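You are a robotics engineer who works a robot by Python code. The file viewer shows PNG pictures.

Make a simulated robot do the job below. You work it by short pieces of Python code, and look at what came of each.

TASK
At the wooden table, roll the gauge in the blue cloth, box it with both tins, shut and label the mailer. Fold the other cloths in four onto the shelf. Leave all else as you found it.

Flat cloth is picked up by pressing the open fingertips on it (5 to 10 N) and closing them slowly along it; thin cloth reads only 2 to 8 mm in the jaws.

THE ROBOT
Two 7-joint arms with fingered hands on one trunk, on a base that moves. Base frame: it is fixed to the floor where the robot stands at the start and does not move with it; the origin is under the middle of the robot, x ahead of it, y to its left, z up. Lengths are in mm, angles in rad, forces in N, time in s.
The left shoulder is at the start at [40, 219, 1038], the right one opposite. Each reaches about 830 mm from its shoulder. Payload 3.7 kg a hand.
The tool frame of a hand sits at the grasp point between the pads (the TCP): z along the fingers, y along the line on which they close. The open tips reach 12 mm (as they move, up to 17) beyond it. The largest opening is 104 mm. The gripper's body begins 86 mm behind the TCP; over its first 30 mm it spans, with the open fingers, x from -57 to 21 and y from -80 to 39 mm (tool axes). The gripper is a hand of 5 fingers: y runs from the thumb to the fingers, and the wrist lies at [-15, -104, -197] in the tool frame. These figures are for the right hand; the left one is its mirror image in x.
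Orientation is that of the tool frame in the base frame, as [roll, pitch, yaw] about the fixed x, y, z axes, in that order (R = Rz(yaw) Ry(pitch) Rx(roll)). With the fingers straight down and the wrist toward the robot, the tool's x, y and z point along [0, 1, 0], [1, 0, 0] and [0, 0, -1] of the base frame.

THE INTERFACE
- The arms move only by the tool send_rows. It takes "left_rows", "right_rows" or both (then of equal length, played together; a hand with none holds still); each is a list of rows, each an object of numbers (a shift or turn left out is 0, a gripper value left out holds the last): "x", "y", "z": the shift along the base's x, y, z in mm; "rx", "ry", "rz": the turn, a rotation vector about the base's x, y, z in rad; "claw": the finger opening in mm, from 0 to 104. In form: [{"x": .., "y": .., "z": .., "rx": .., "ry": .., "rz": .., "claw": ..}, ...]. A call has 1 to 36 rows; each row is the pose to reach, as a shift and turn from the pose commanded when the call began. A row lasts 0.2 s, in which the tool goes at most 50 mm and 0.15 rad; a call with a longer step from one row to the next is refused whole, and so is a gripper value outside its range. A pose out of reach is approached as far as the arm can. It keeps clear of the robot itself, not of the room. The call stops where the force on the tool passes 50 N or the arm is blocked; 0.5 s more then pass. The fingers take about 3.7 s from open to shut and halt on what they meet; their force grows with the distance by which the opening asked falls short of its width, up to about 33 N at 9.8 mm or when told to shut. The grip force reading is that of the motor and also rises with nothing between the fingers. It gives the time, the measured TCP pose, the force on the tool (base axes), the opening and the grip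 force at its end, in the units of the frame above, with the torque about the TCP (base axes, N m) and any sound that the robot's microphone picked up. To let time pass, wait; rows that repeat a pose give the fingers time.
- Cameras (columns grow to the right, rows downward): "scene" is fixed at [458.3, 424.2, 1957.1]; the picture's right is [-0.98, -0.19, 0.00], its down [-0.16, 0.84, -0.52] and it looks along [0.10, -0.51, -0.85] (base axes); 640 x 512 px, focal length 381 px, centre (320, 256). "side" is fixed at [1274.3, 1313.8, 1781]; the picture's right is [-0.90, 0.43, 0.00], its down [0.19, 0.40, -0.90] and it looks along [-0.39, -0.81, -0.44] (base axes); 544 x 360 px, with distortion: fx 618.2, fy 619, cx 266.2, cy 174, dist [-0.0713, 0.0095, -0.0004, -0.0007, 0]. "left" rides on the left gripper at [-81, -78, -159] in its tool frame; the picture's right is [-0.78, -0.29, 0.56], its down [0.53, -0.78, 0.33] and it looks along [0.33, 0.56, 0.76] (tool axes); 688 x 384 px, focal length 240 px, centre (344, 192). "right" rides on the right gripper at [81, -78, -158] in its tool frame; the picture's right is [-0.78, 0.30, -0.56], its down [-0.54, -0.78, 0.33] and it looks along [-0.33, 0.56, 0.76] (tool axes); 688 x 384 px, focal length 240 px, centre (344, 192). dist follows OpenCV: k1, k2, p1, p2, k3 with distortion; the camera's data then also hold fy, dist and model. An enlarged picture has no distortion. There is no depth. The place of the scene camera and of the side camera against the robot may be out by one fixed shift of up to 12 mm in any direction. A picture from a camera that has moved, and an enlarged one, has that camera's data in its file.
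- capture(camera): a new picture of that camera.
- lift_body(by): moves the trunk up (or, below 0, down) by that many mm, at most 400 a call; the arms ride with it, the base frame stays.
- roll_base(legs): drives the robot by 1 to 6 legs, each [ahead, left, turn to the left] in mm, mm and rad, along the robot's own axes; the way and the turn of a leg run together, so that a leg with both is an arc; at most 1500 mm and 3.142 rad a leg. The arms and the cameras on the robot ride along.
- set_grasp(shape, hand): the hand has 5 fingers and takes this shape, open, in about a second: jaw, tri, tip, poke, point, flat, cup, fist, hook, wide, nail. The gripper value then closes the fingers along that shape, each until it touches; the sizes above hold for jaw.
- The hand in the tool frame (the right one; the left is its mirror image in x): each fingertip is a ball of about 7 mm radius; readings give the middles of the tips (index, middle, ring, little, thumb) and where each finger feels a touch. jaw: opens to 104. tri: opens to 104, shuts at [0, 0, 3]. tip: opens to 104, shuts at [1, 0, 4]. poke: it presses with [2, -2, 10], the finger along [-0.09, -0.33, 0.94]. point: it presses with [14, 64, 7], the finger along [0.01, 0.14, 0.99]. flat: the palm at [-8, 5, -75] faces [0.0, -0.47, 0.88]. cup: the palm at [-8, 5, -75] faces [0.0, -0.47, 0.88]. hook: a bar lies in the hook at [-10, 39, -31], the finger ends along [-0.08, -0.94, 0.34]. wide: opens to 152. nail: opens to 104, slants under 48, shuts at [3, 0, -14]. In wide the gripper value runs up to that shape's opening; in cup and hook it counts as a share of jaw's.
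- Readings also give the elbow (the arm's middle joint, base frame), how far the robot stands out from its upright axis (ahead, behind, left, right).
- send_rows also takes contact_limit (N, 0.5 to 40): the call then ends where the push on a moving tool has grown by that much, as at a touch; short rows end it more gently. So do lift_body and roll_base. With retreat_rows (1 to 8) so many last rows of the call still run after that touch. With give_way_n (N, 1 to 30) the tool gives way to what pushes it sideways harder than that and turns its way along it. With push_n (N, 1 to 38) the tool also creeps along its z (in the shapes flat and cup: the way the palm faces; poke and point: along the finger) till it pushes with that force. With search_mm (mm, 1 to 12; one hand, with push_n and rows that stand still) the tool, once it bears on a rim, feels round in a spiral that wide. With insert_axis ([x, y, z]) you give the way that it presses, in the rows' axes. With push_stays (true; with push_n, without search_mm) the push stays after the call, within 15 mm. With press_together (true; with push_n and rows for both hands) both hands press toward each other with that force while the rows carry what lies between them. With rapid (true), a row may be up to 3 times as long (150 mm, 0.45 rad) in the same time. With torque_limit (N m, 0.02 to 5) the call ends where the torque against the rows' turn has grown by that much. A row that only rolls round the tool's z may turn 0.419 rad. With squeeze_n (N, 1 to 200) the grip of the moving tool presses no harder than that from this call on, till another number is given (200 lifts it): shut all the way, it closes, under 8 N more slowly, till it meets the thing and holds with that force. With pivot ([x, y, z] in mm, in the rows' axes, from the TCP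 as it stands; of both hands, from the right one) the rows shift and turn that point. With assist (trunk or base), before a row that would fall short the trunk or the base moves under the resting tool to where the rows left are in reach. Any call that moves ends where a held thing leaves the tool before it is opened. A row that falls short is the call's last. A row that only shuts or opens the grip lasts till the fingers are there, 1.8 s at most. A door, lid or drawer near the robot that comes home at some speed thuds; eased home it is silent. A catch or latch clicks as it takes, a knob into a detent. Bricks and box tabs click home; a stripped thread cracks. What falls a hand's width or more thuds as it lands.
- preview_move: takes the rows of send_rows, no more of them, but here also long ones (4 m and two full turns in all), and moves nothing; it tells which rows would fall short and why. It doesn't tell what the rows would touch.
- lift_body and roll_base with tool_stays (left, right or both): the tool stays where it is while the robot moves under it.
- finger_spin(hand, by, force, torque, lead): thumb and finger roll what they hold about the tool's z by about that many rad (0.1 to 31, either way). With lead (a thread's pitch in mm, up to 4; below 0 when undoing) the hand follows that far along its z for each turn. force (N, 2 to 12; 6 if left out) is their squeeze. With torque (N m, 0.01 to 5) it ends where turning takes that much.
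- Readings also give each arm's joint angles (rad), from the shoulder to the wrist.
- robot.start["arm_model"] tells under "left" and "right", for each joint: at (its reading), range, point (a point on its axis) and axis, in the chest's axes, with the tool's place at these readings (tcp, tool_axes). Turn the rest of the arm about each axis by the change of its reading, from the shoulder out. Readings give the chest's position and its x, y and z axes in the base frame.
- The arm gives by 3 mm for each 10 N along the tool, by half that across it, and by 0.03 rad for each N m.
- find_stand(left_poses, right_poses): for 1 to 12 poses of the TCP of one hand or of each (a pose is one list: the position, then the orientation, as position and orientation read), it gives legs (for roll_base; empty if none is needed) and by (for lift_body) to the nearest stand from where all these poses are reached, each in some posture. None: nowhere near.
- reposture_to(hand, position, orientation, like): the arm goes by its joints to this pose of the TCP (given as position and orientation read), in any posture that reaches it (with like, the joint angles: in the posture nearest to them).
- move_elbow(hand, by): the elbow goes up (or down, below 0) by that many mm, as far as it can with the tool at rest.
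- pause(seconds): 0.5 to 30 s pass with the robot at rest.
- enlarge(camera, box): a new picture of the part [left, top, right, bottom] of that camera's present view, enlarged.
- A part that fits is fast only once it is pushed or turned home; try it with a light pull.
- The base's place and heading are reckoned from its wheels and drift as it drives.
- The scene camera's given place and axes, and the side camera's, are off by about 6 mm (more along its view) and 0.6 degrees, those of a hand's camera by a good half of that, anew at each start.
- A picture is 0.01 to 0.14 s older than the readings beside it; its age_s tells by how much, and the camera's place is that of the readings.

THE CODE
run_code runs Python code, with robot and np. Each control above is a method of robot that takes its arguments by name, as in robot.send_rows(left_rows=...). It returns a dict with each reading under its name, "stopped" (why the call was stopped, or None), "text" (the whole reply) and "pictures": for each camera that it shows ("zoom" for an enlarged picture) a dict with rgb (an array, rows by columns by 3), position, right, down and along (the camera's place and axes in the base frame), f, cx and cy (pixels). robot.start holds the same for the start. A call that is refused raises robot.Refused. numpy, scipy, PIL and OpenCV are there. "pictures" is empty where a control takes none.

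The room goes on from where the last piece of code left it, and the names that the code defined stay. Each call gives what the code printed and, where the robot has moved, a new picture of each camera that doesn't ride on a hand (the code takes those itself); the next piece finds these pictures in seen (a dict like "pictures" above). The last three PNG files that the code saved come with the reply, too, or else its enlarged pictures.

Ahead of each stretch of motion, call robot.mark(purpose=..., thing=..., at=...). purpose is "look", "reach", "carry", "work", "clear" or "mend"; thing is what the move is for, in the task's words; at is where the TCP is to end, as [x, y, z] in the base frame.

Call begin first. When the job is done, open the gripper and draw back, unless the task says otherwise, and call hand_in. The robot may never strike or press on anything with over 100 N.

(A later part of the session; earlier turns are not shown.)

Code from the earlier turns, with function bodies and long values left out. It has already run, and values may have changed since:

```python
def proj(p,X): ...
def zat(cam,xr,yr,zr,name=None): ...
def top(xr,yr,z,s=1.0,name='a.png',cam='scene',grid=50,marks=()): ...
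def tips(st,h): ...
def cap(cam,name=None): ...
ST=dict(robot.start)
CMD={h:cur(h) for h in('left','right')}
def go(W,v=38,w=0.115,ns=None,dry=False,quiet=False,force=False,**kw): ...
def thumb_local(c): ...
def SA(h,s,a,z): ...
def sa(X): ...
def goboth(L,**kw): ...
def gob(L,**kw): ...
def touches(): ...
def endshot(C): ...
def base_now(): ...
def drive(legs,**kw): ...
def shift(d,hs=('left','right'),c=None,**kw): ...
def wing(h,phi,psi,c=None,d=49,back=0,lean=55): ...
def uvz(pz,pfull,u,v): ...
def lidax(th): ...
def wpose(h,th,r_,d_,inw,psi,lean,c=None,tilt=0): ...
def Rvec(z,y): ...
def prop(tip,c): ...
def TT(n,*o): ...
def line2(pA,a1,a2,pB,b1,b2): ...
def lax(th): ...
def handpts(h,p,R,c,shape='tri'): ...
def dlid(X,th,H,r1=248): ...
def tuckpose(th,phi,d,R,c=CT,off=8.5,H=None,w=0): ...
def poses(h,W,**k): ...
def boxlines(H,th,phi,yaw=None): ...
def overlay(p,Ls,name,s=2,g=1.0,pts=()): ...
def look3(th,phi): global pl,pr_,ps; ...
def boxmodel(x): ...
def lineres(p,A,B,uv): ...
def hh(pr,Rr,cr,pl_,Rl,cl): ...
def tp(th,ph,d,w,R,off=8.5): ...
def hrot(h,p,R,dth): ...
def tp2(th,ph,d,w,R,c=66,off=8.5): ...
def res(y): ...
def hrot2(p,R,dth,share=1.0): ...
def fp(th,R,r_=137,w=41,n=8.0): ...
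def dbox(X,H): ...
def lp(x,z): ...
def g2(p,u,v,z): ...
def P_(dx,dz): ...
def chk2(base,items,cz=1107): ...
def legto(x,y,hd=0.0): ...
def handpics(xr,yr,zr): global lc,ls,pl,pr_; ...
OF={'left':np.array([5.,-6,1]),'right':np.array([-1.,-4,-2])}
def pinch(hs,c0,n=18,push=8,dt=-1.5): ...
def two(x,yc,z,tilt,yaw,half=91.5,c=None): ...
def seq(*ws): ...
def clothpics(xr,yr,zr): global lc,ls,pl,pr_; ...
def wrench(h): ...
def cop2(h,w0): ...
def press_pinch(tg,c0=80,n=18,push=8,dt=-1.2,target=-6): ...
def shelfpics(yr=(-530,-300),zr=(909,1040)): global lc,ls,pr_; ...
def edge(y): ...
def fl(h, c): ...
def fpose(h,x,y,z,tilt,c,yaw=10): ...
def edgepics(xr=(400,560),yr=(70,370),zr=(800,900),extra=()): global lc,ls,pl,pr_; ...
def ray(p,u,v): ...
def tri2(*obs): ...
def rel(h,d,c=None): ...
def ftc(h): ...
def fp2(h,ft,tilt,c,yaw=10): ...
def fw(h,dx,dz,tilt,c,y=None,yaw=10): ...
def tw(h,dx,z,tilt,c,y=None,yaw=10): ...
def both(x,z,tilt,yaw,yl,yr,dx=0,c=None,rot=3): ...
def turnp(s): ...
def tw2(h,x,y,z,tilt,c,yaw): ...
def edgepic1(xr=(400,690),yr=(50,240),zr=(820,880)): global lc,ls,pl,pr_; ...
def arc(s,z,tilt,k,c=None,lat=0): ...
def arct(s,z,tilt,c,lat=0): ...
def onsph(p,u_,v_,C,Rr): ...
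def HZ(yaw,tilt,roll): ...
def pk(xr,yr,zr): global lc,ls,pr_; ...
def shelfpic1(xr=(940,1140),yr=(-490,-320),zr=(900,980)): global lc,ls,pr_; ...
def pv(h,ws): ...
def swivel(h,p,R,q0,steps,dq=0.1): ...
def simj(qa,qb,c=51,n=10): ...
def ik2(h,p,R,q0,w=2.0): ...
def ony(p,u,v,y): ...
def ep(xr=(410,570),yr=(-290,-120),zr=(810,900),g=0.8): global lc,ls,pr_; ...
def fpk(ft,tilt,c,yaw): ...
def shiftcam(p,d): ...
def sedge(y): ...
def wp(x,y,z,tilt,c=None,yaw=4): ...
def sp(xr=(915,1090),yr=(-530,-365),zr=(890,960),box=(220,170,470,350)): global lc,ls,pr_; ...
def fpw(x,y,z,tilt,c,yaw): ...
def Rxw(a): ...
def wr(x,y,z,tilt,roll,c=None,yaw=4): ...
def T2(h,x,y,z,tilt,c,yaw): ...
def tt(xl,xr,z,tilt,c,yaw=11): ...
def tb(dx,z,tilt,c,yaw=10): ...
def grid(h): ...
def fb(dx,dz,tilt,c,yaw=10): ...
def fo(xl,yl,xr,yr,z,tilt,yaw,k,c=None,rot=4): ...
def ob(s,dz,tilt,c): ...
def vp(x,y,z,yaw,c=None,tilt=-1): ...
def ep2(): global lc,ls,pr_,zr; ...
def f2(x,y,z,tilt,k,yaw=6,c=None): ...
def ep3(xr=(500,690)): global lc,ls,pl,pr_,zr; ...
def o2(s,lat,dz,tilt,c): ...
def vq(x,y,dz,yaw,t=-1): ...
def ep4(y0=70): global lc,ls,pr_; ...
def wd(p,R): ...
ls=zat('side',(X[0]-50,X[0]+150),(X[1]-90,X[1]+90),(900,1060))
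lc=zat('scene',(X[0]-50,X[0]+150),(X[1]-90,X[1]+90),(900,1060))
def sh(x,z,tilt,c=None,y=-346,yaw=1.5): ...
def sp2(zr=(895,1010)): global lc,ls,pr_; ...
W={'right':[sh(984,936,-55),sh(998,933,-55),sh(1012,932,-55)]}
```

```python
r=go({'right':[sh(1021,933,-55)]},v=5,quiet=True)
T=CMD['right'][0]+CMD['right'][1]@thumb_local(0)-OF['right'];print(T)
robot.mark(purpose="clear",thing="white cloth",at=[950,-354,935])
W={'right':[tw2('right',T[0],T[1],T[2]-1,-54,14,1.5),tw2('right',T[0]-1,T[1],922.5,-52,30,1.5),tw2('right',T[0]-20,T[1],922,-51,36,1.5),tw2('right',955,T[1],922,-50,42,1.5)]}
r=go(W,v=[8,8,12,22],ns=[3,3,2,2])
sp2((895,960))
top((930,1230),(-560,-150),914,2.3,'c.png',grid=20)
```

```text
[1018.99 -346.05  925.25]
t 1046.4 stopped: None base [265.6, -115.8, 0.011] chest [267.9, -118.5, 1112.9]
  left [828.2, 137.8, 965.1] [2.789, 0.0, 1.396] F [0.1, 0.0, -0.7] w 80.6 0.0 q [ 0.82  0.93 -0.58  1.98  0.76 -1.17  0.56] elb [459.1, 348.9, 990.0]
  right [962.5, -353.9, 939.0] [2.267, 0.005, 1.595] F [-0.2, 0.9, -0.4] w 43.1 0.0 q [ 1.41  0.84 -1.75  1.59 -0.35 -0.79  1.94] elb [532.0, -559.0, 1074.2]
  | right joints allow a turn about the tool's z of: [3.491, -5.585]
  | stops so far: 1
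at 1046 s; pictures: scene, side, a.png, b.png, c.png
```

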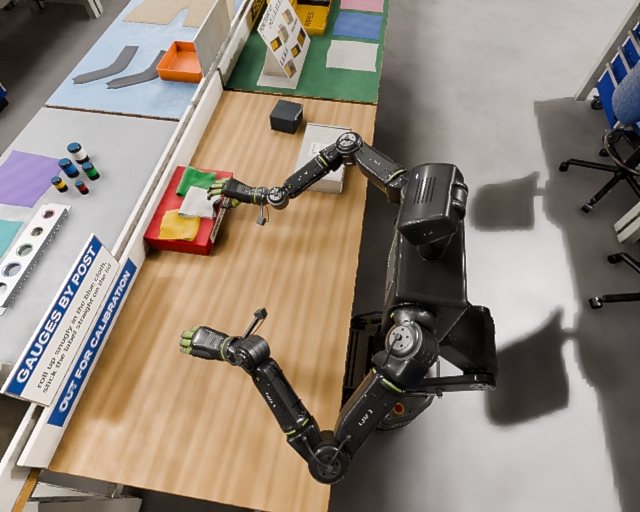

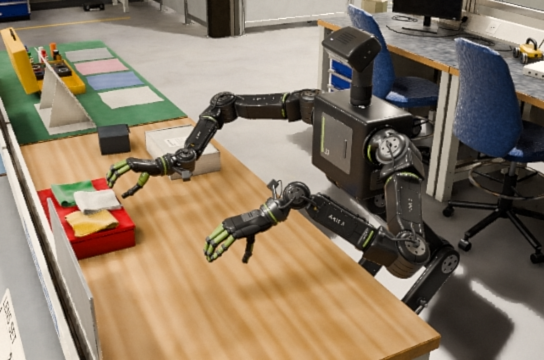

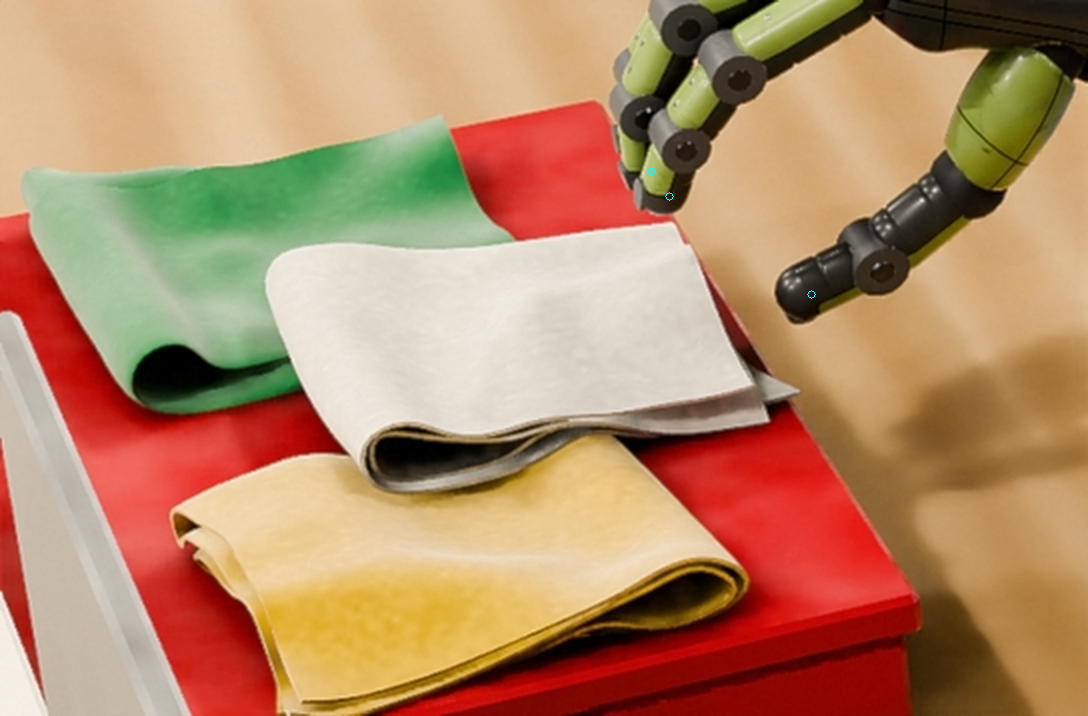

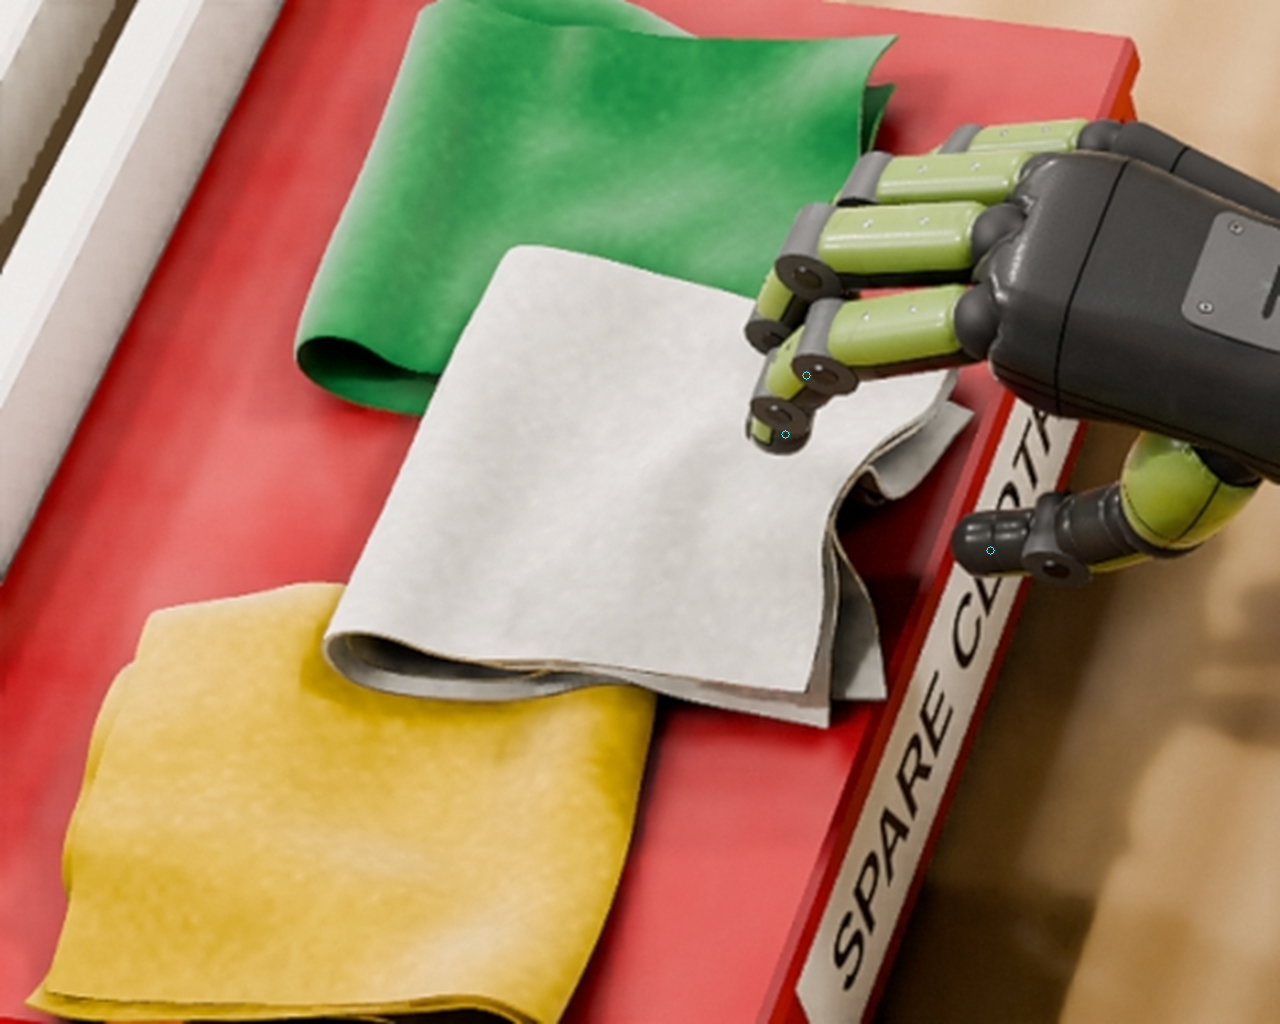

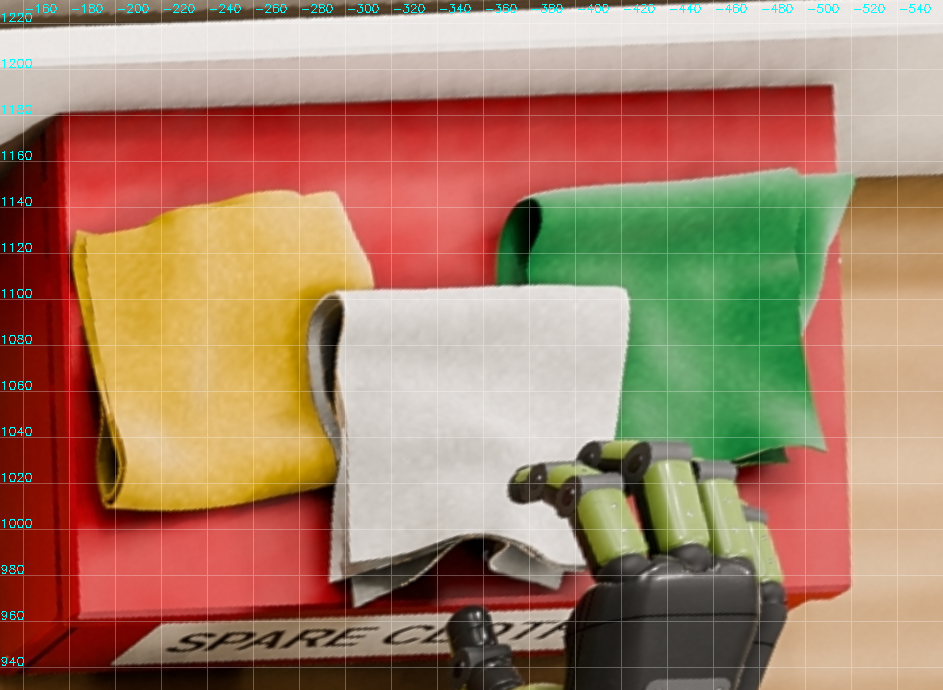

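```python
z1=robot.enlarge(camera='right',box=[200,130,460,320])['pictures']['zoom'];overlay(z1,[],'a.png',g=0.65)
ls=zat('side',(960,1190),(-520,-180),(905,945));overlay(ls,[],'b.png',g=0.9)
pl=cap('left');X=np.array([1030,-345,925.]);c=proj(pl,X);print(c)
try:
    z2=robot.enlarge(camera='left',box=[int(max(0,c[0]-80)),int(max(0,c[1]-45)),int(min(688,c[0]+80)),int(max(60,c[1]+45))])['pictures']['zoom'];overlay(z2,[],'c.png',g=0.8)
except Exception as e: print(e)
```

```text
[625.69 -99.4 ]
at 1046 s; pictures: a.png, b.png, c.png
```

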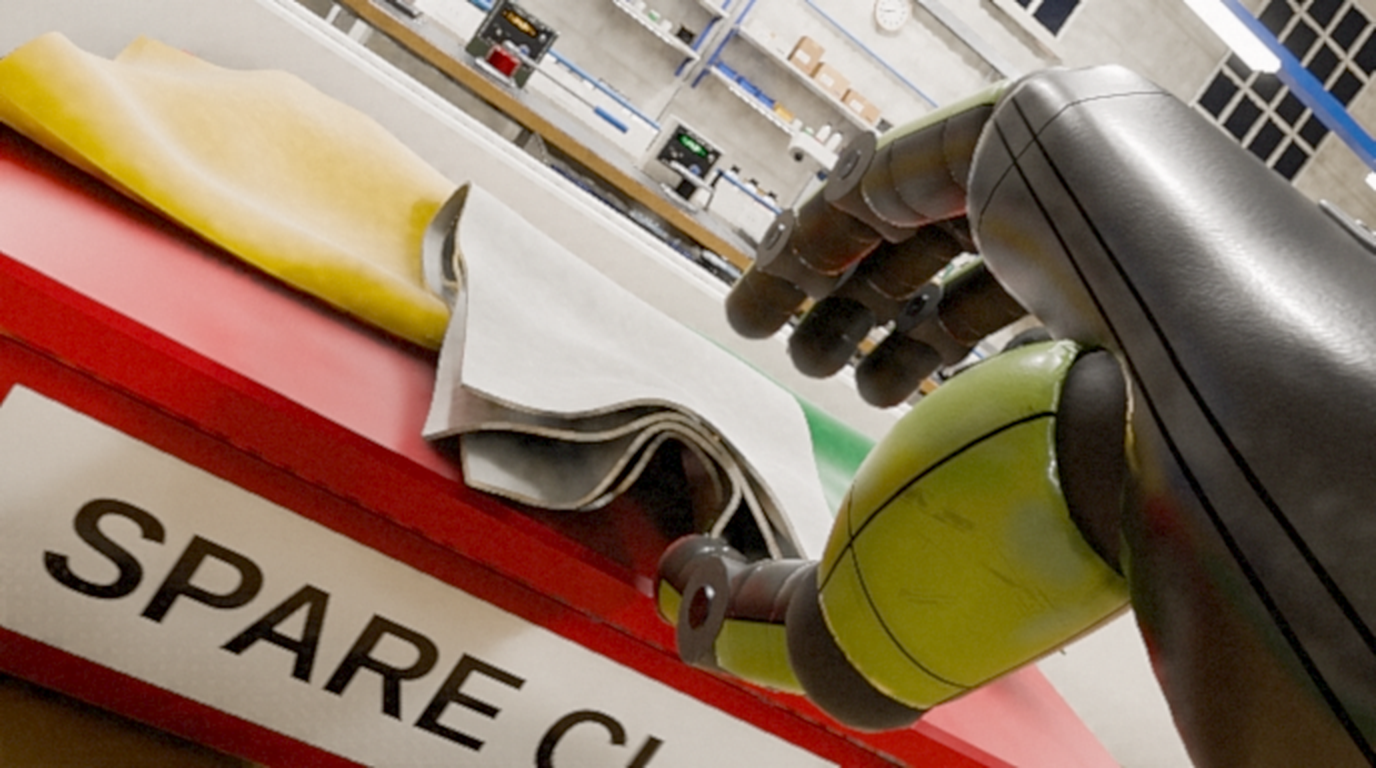

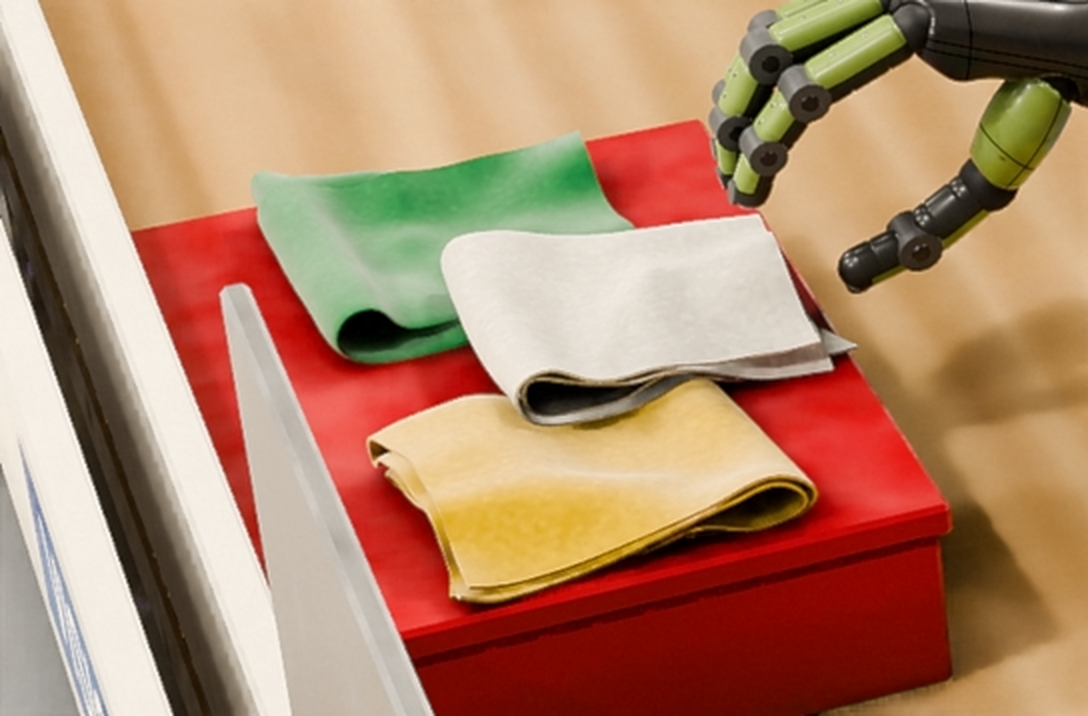

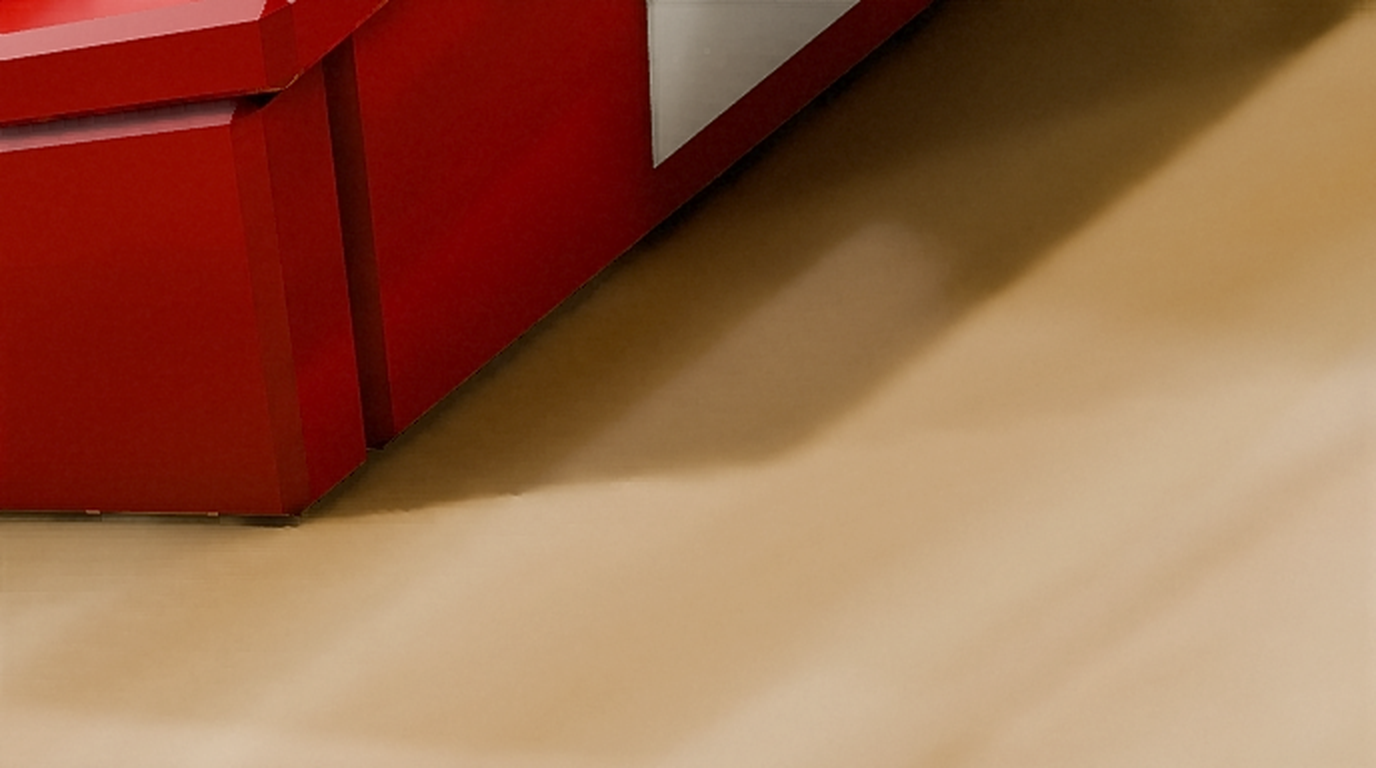

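```python
robot.mark(purpose="work",thing="white cloth",at=[1000,-310,940])
W={'right':[tw2('right',957,-338,940,-47,44,1.5),tw2('right',980,-320,948,-44,44,1.5),tw2('right',989,-317,935,-43,44,1.5)]}
r=go(W,v=[14,14,10],quiet=True)
r=go({'right':[tw2('right',989,-317,917,-43,44,1.5)]},v=2.5,contact_limit=2.0)
print(tips(ST,'right')-OF['right'])
sp2((895,960))
```

```text
t 1050.3 stopped: stopped in row 7 (right hand): the force on the tool changed by as much as was asked; the commanded pose now lies on the row's line, as far along as the tool got base [265.6, -115.8, 0.011] chest [267.9, -118.0, 1111.3]
  left [828.3, 138.0, 964.9] [2.789, 0.001, 1.396] F [0.0, -0.1, -0.7] w 80.6 0.1 q [ 0.82  0.93 -0.58  1.98  0.76 -1.18  0.56] elb [460.0, 348.8, 989.0]
  right [1000.6, -324.0, 939.2] [2.389, 0.0, 1.595] F [0.6, 0.5, 1.9] w 42.6 0.0 q [ 1.5   0.68 -1.79  1.41 -0.06 -0.7   1.78] elb [566.0, -521.1, 1090.1]
  | right joints allow a turn about the tool's z of: [2.269, -2.094]
  | stops so far: 1
  | stopped in row 7 (right hand): the force on the tool changed by as much as was asked; the commanded pose now lies on the row's line, as far along as the tool got
[[1031.41 -308.83  962.83]
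 [1032.94 -326.1   962.09]
 [1032.   -343.13  966.31]
 [1023.77 -358.23  975.93]
 [ 988.84 -315.77  924.19]]
at 1050 s; pictures: scene, side, a.png, b.png, c.png
```

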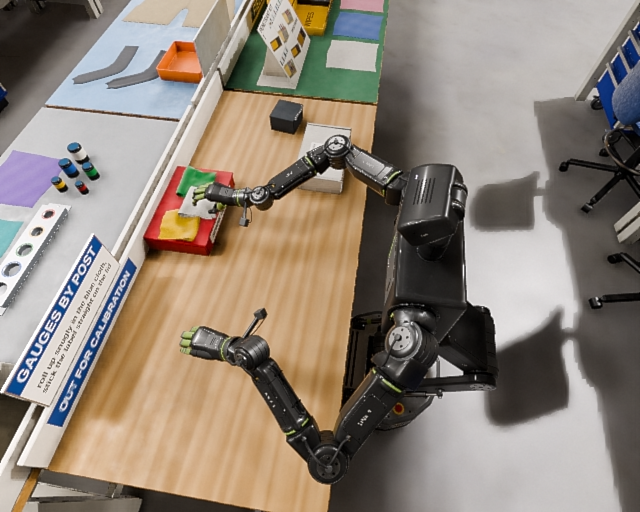

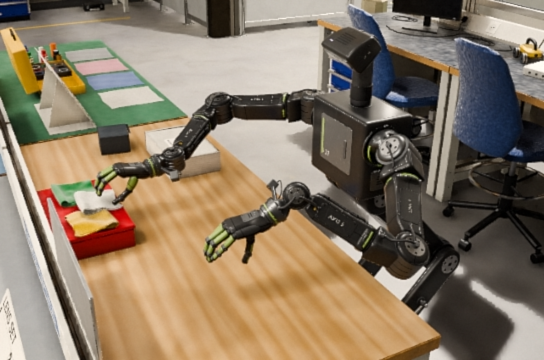

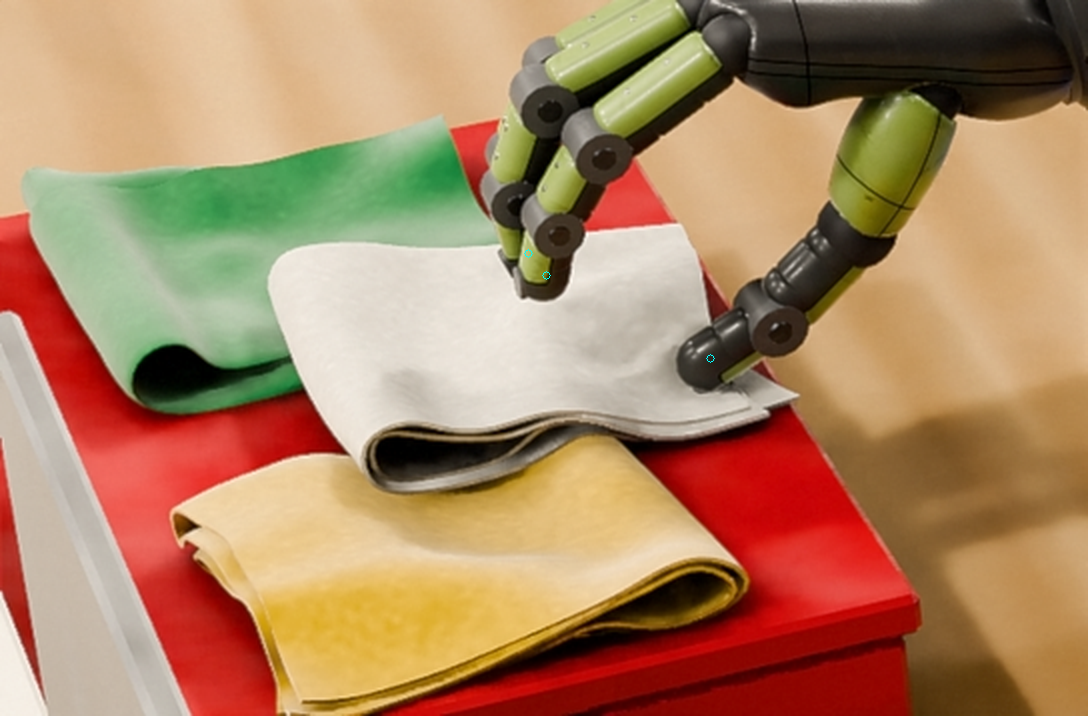

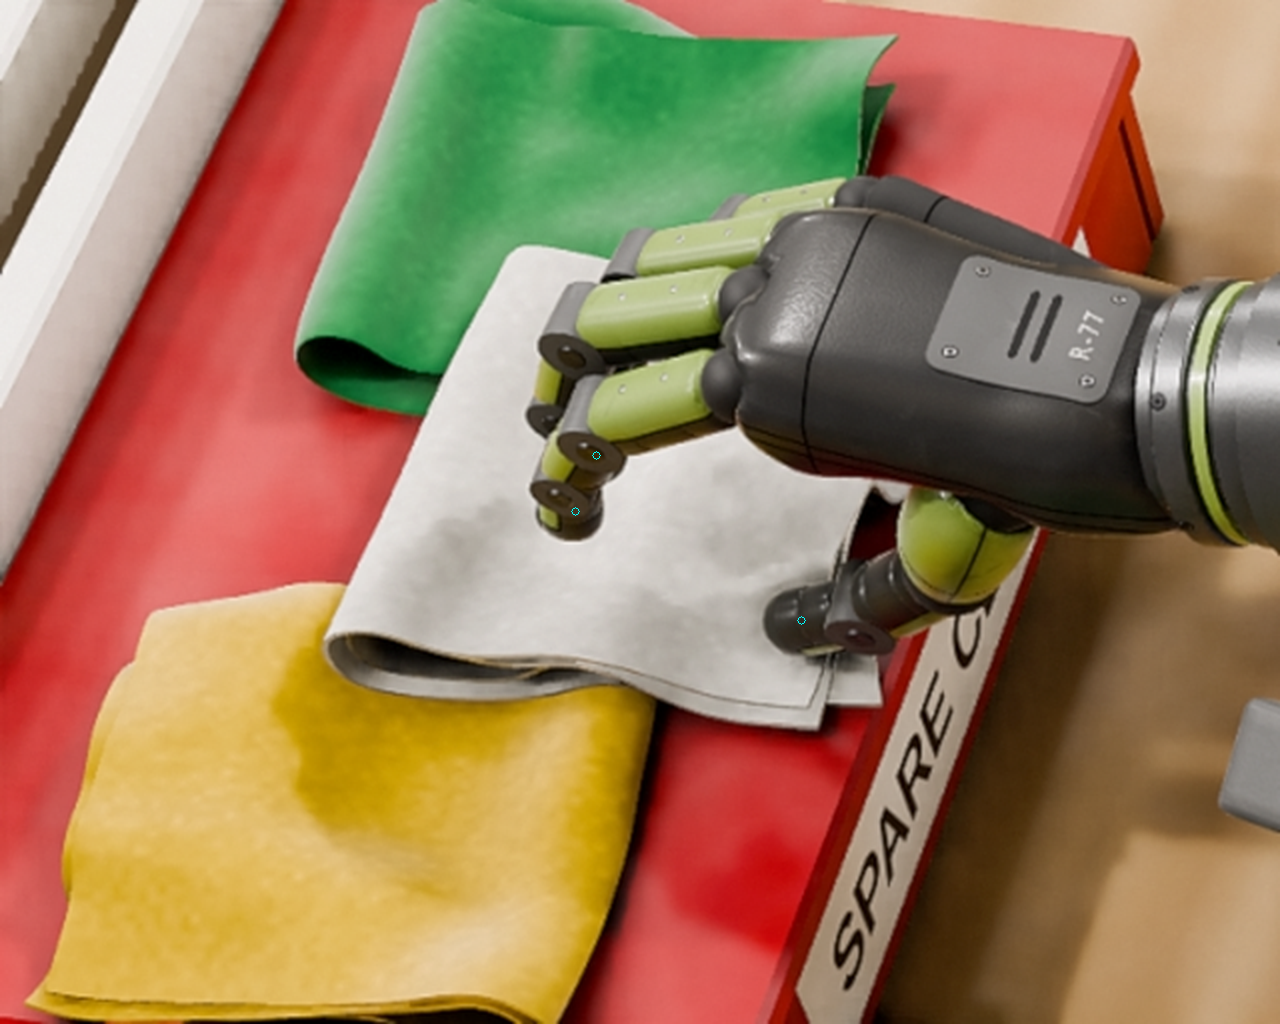

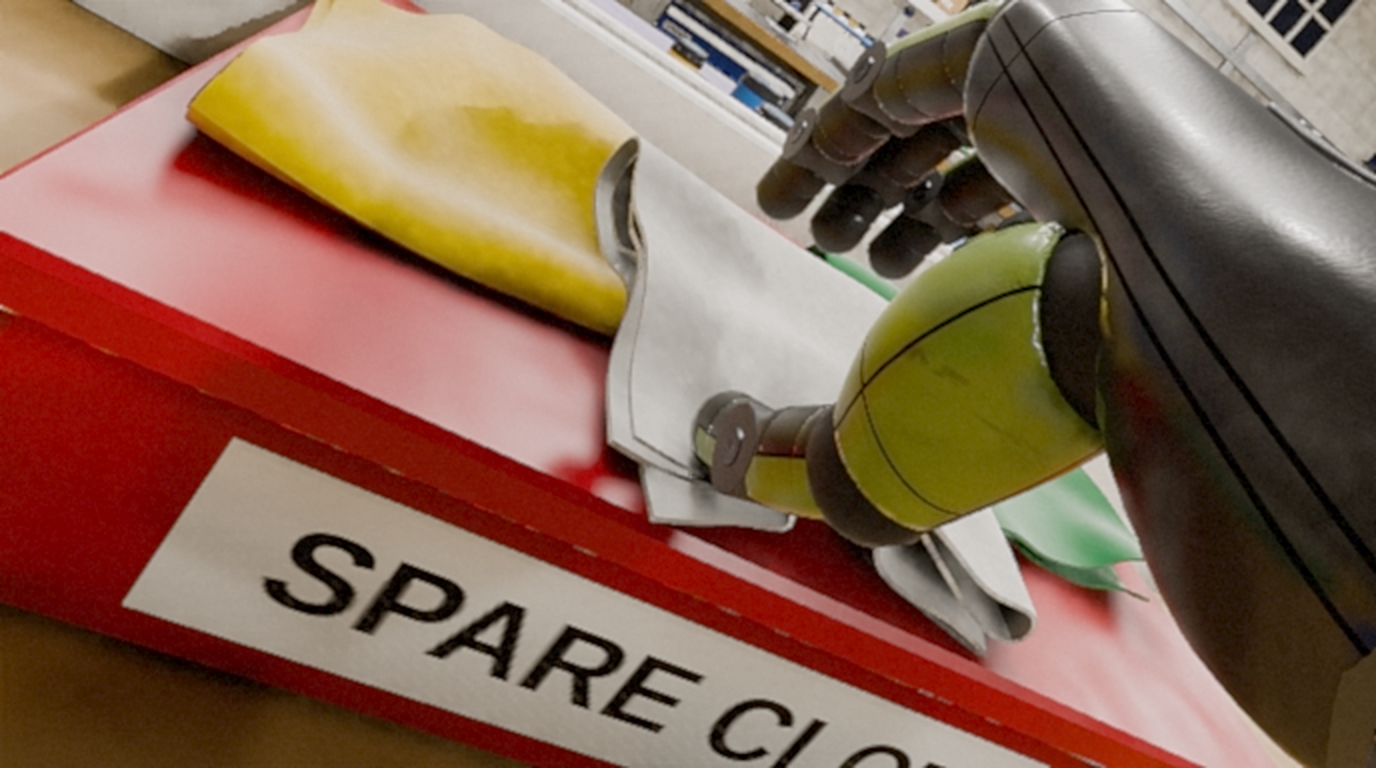

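```python
r=go({'right':[rel('right',(4,16,-0.8))]},v=4)
sp2((895,960))
```

```text
t 1051.6 stopped: None base [265.6, -115.8, 0.011] chest [267.5, -117.8, 1111.3]
  left [827.9, 138.1, 965.2] [2.787, 0.0, 1.396] F [-0.1, 0.0, -0.5] w 80.6 0.0 q [ 0.82  0.93 -0.58  1.98  0.76 -1.18  0.56] elb [460.0, 348.8, 989.0]
  right [1004.7, -308.5, 939.2] [2.388, 0.0, 1.595] F [-0.3, -0.6, 3.7] w 43.7 0.1 q [ 1.5   0.64 -1.78  1.38 -0.05 -0.72  1.77] elb [573.1, -509.0, 1087.9]
  | right joints allow a turn about the tool's z of: [2.269, -1.92]
  | stops so far: 1
at 1052 s; pictures: scene, side, a.png, b.png, c.png
```

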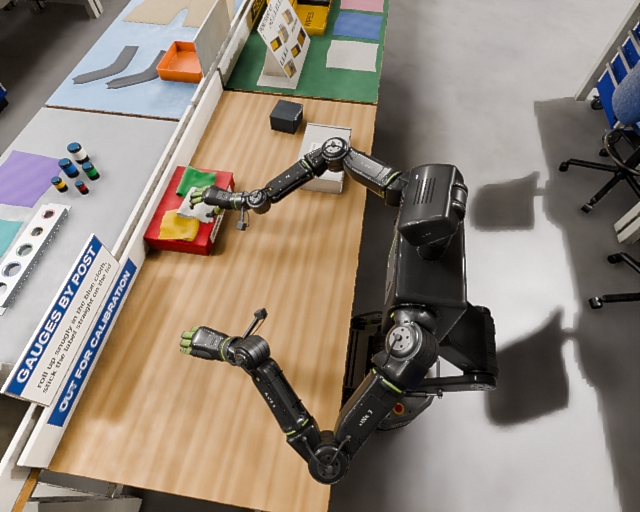

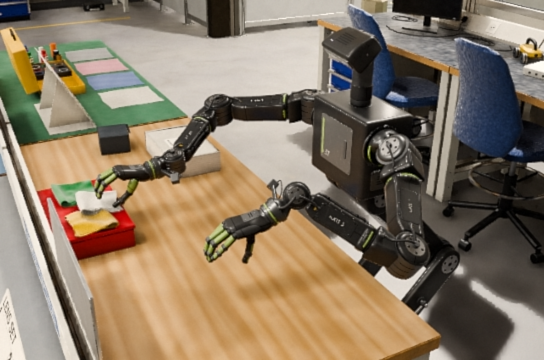

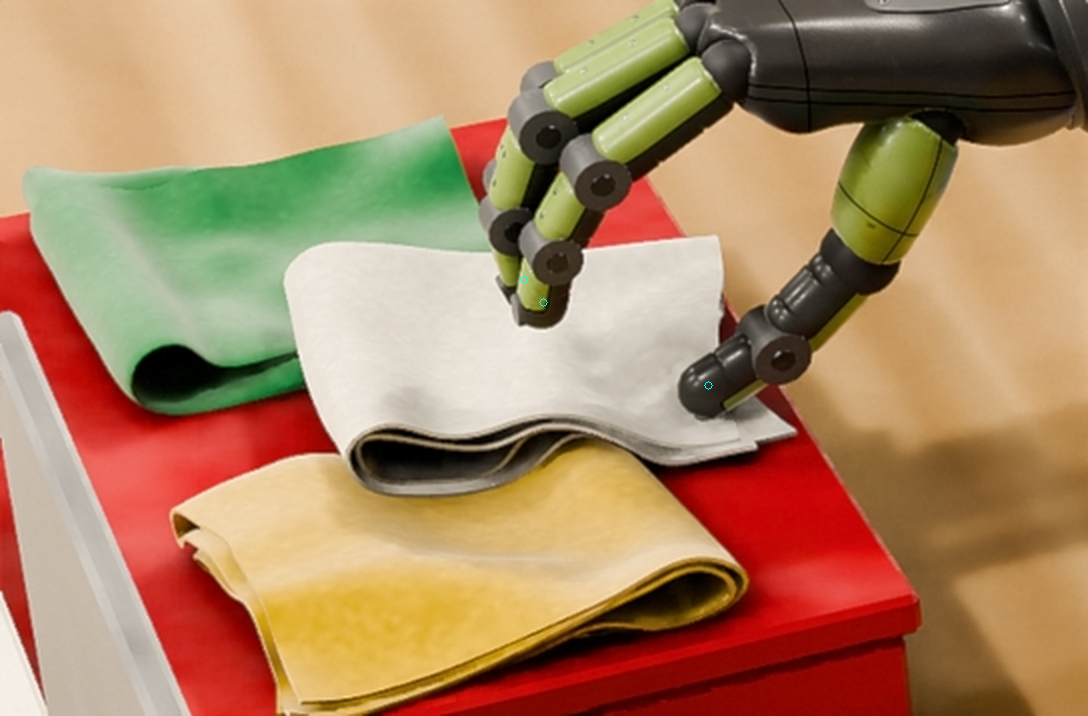

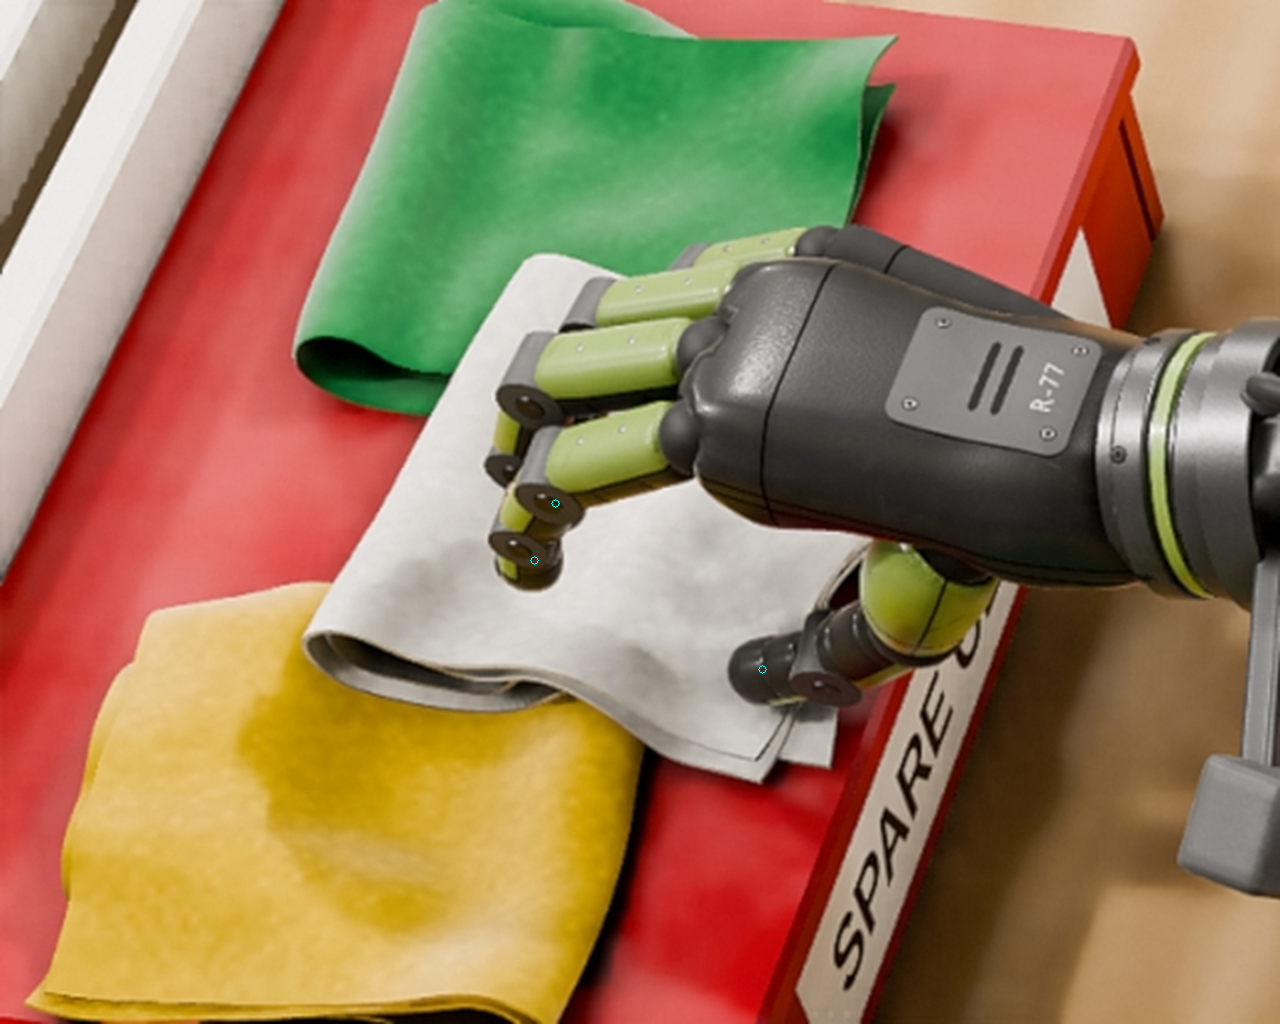

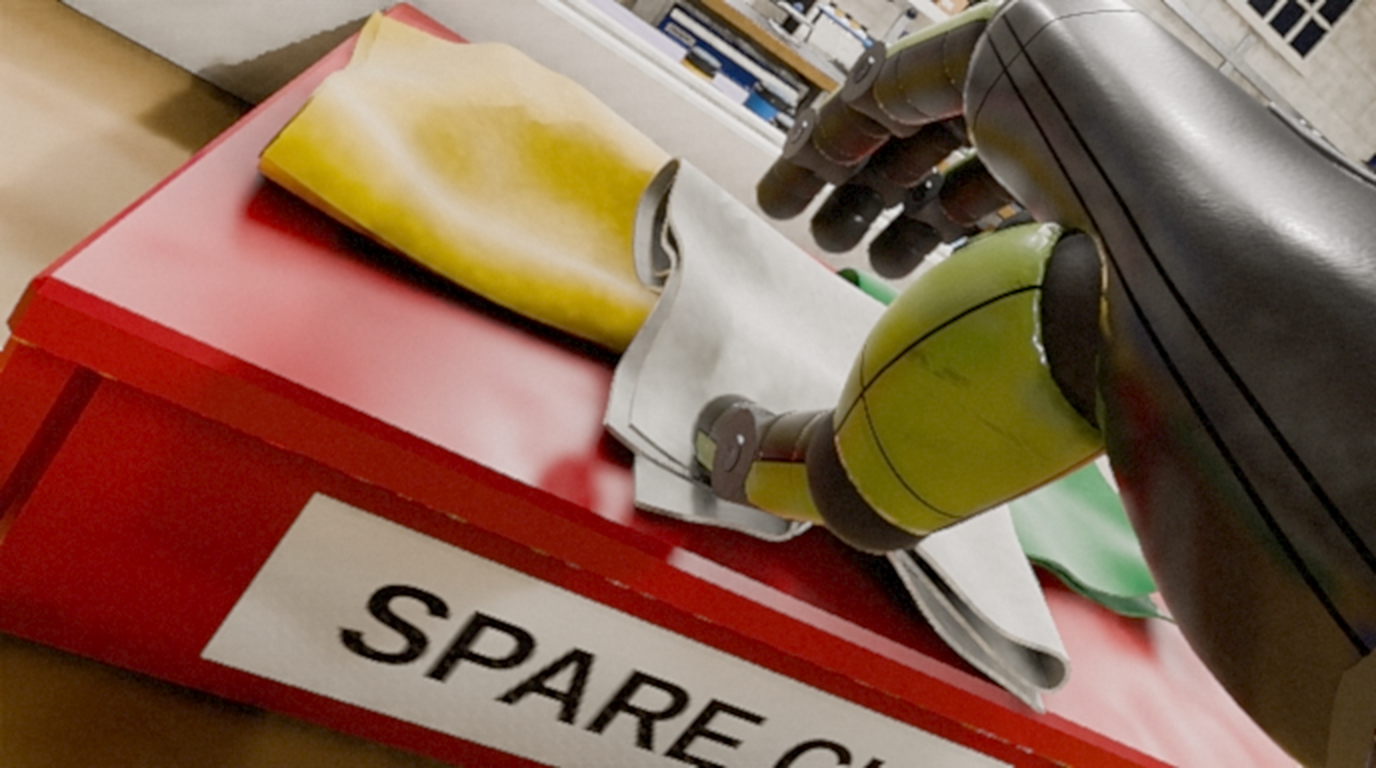

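```python
robot.mark(purpose="clear",thing="white cloth",at=[925,-335,965])
r=go({'right':[rel('right',(-1,0,16),46),tw2('right',962,-312,952,-45,56,1.5),tw2('right',925,-335,945,-46,70,1.5)]},v=[9,18,22])
sp2((895,960))
overlay(robot.enlarge(camera='right',box=[200,110,460,300])['pictures']['zoom'],[],'b.png',g=0.65)
top((930,1230),(-560,-150),914,2.3,'c.png',grid=20)
```

```text
t 1053.3 stopped: None base [265.6, -115.8, 0.011] chest [267.7, -118.3, 1111.1]
  left [828.1, 137.7, 965.2] [2.789, 0.0, 1.396] F [0.0, -0.1, -0.6] w 80.6 0.0 q [ 0.82  0.93 -0.58  1.98  0.76 -1.18  0.56] elb [460.0, 348.8, 989.0]
  right [945.1, -342.9, 969.5] [2.344, -0.002, 1.595] F [-0.1, 0.9, 0.0] w 69.7 0.1 q [ 1.54  0.87 -1.79  1.71 -0.09 -0.83  1.77] elb [527.9, -565.0, 1102.0]
  | right joints allow a turn about the tool's z of: [3.316, -5.76]
  | stops so far: 1
at 1053 s; pictures: scene, side, a.png, b.png, c.png
```

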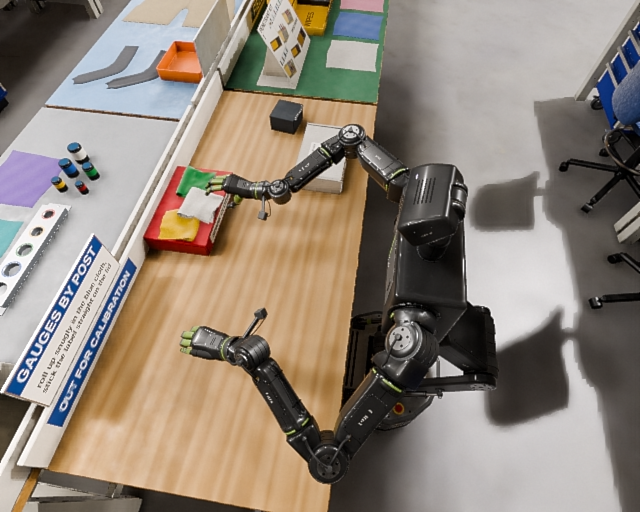

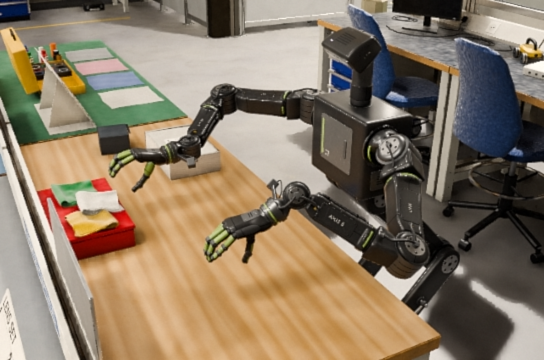

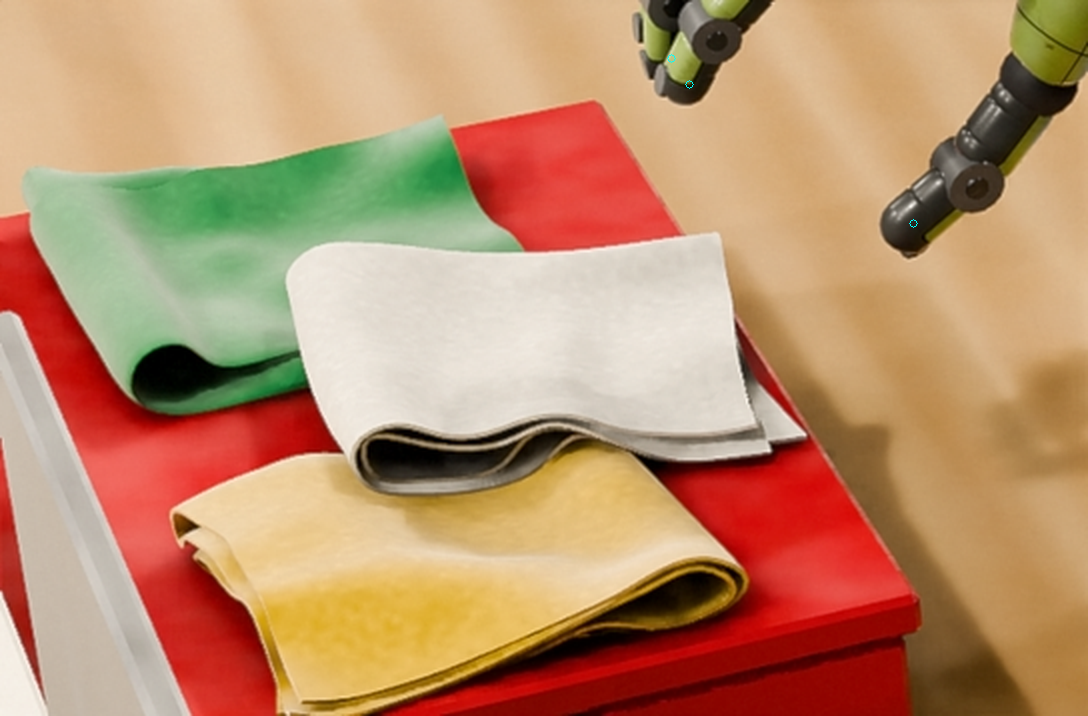

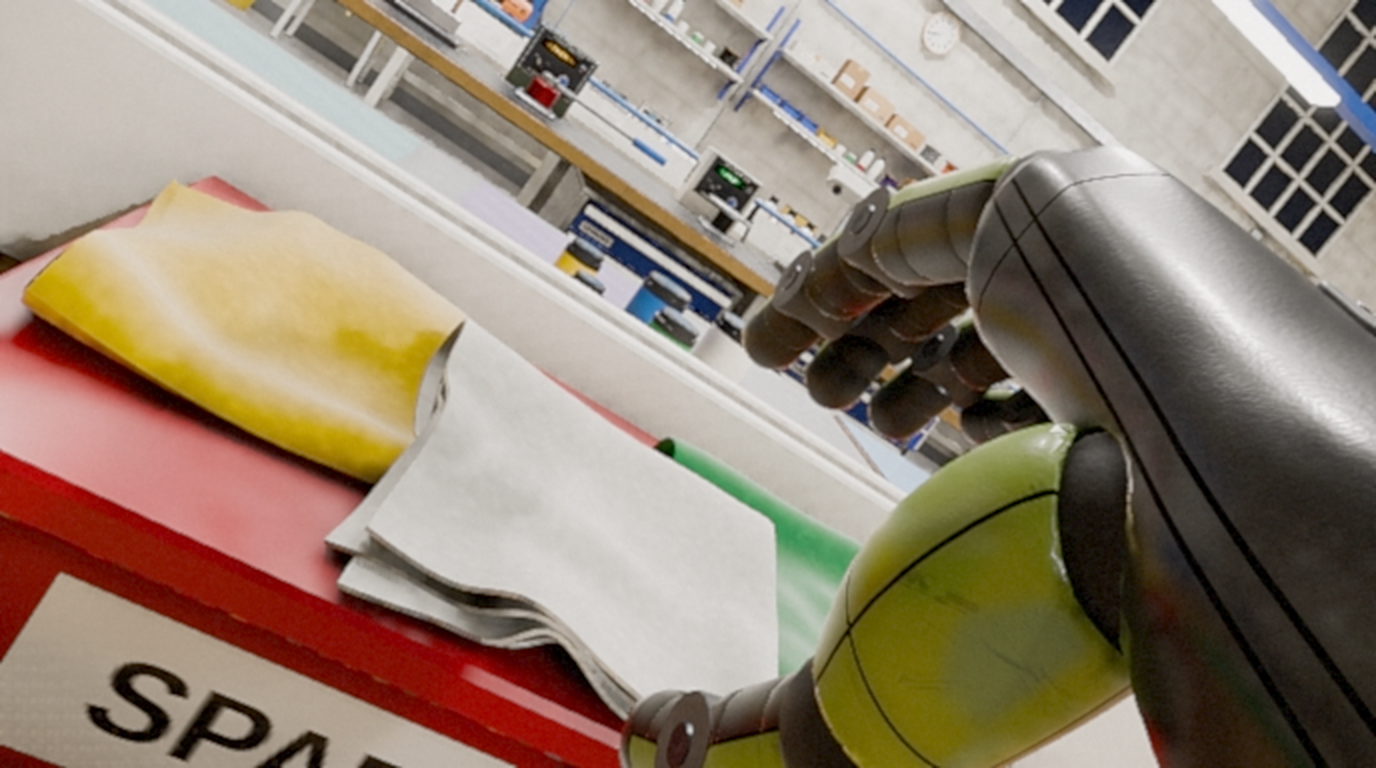

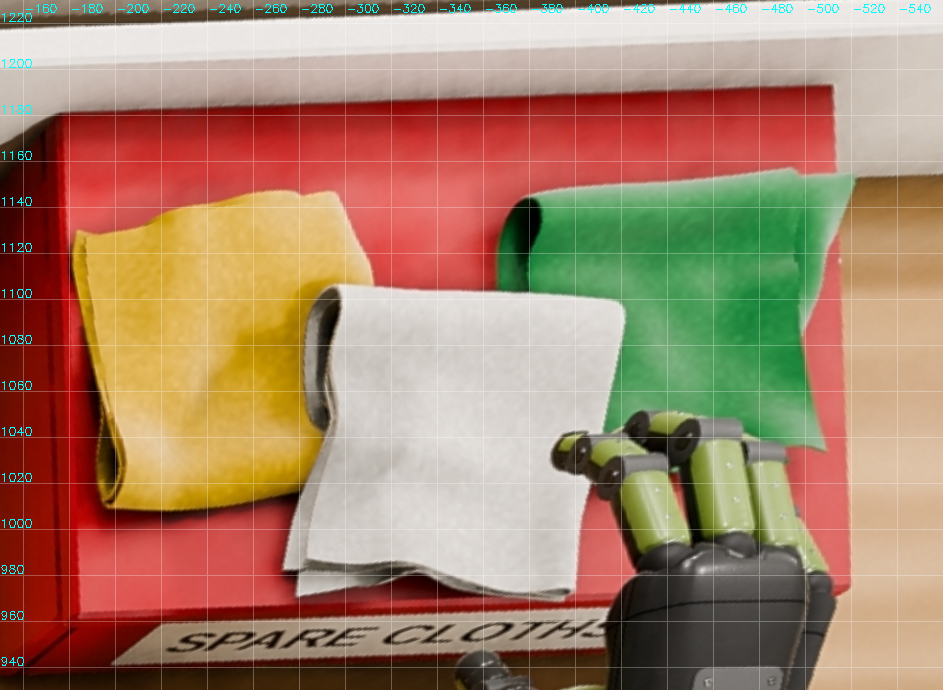

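```python
lc=zat('scene',(960,1190),(-520,-180),(905,945));ls=zat('side',(960,1190),(-520,-180),(905,945))
S4=[np.array(c+(909.,)) for c in[(964,-186),(977,-524),(1197,-515),(1183,-180)]];Ls=[(S4[i],S4[(i+1)%4]) for i in range(4)]
overlay(lc,Ls,'a.png',g=0.9);overlay(ls,Ls,'b.png',g=0.9)
```

```text
at 1053 s; pictures: a.png, b.png
```

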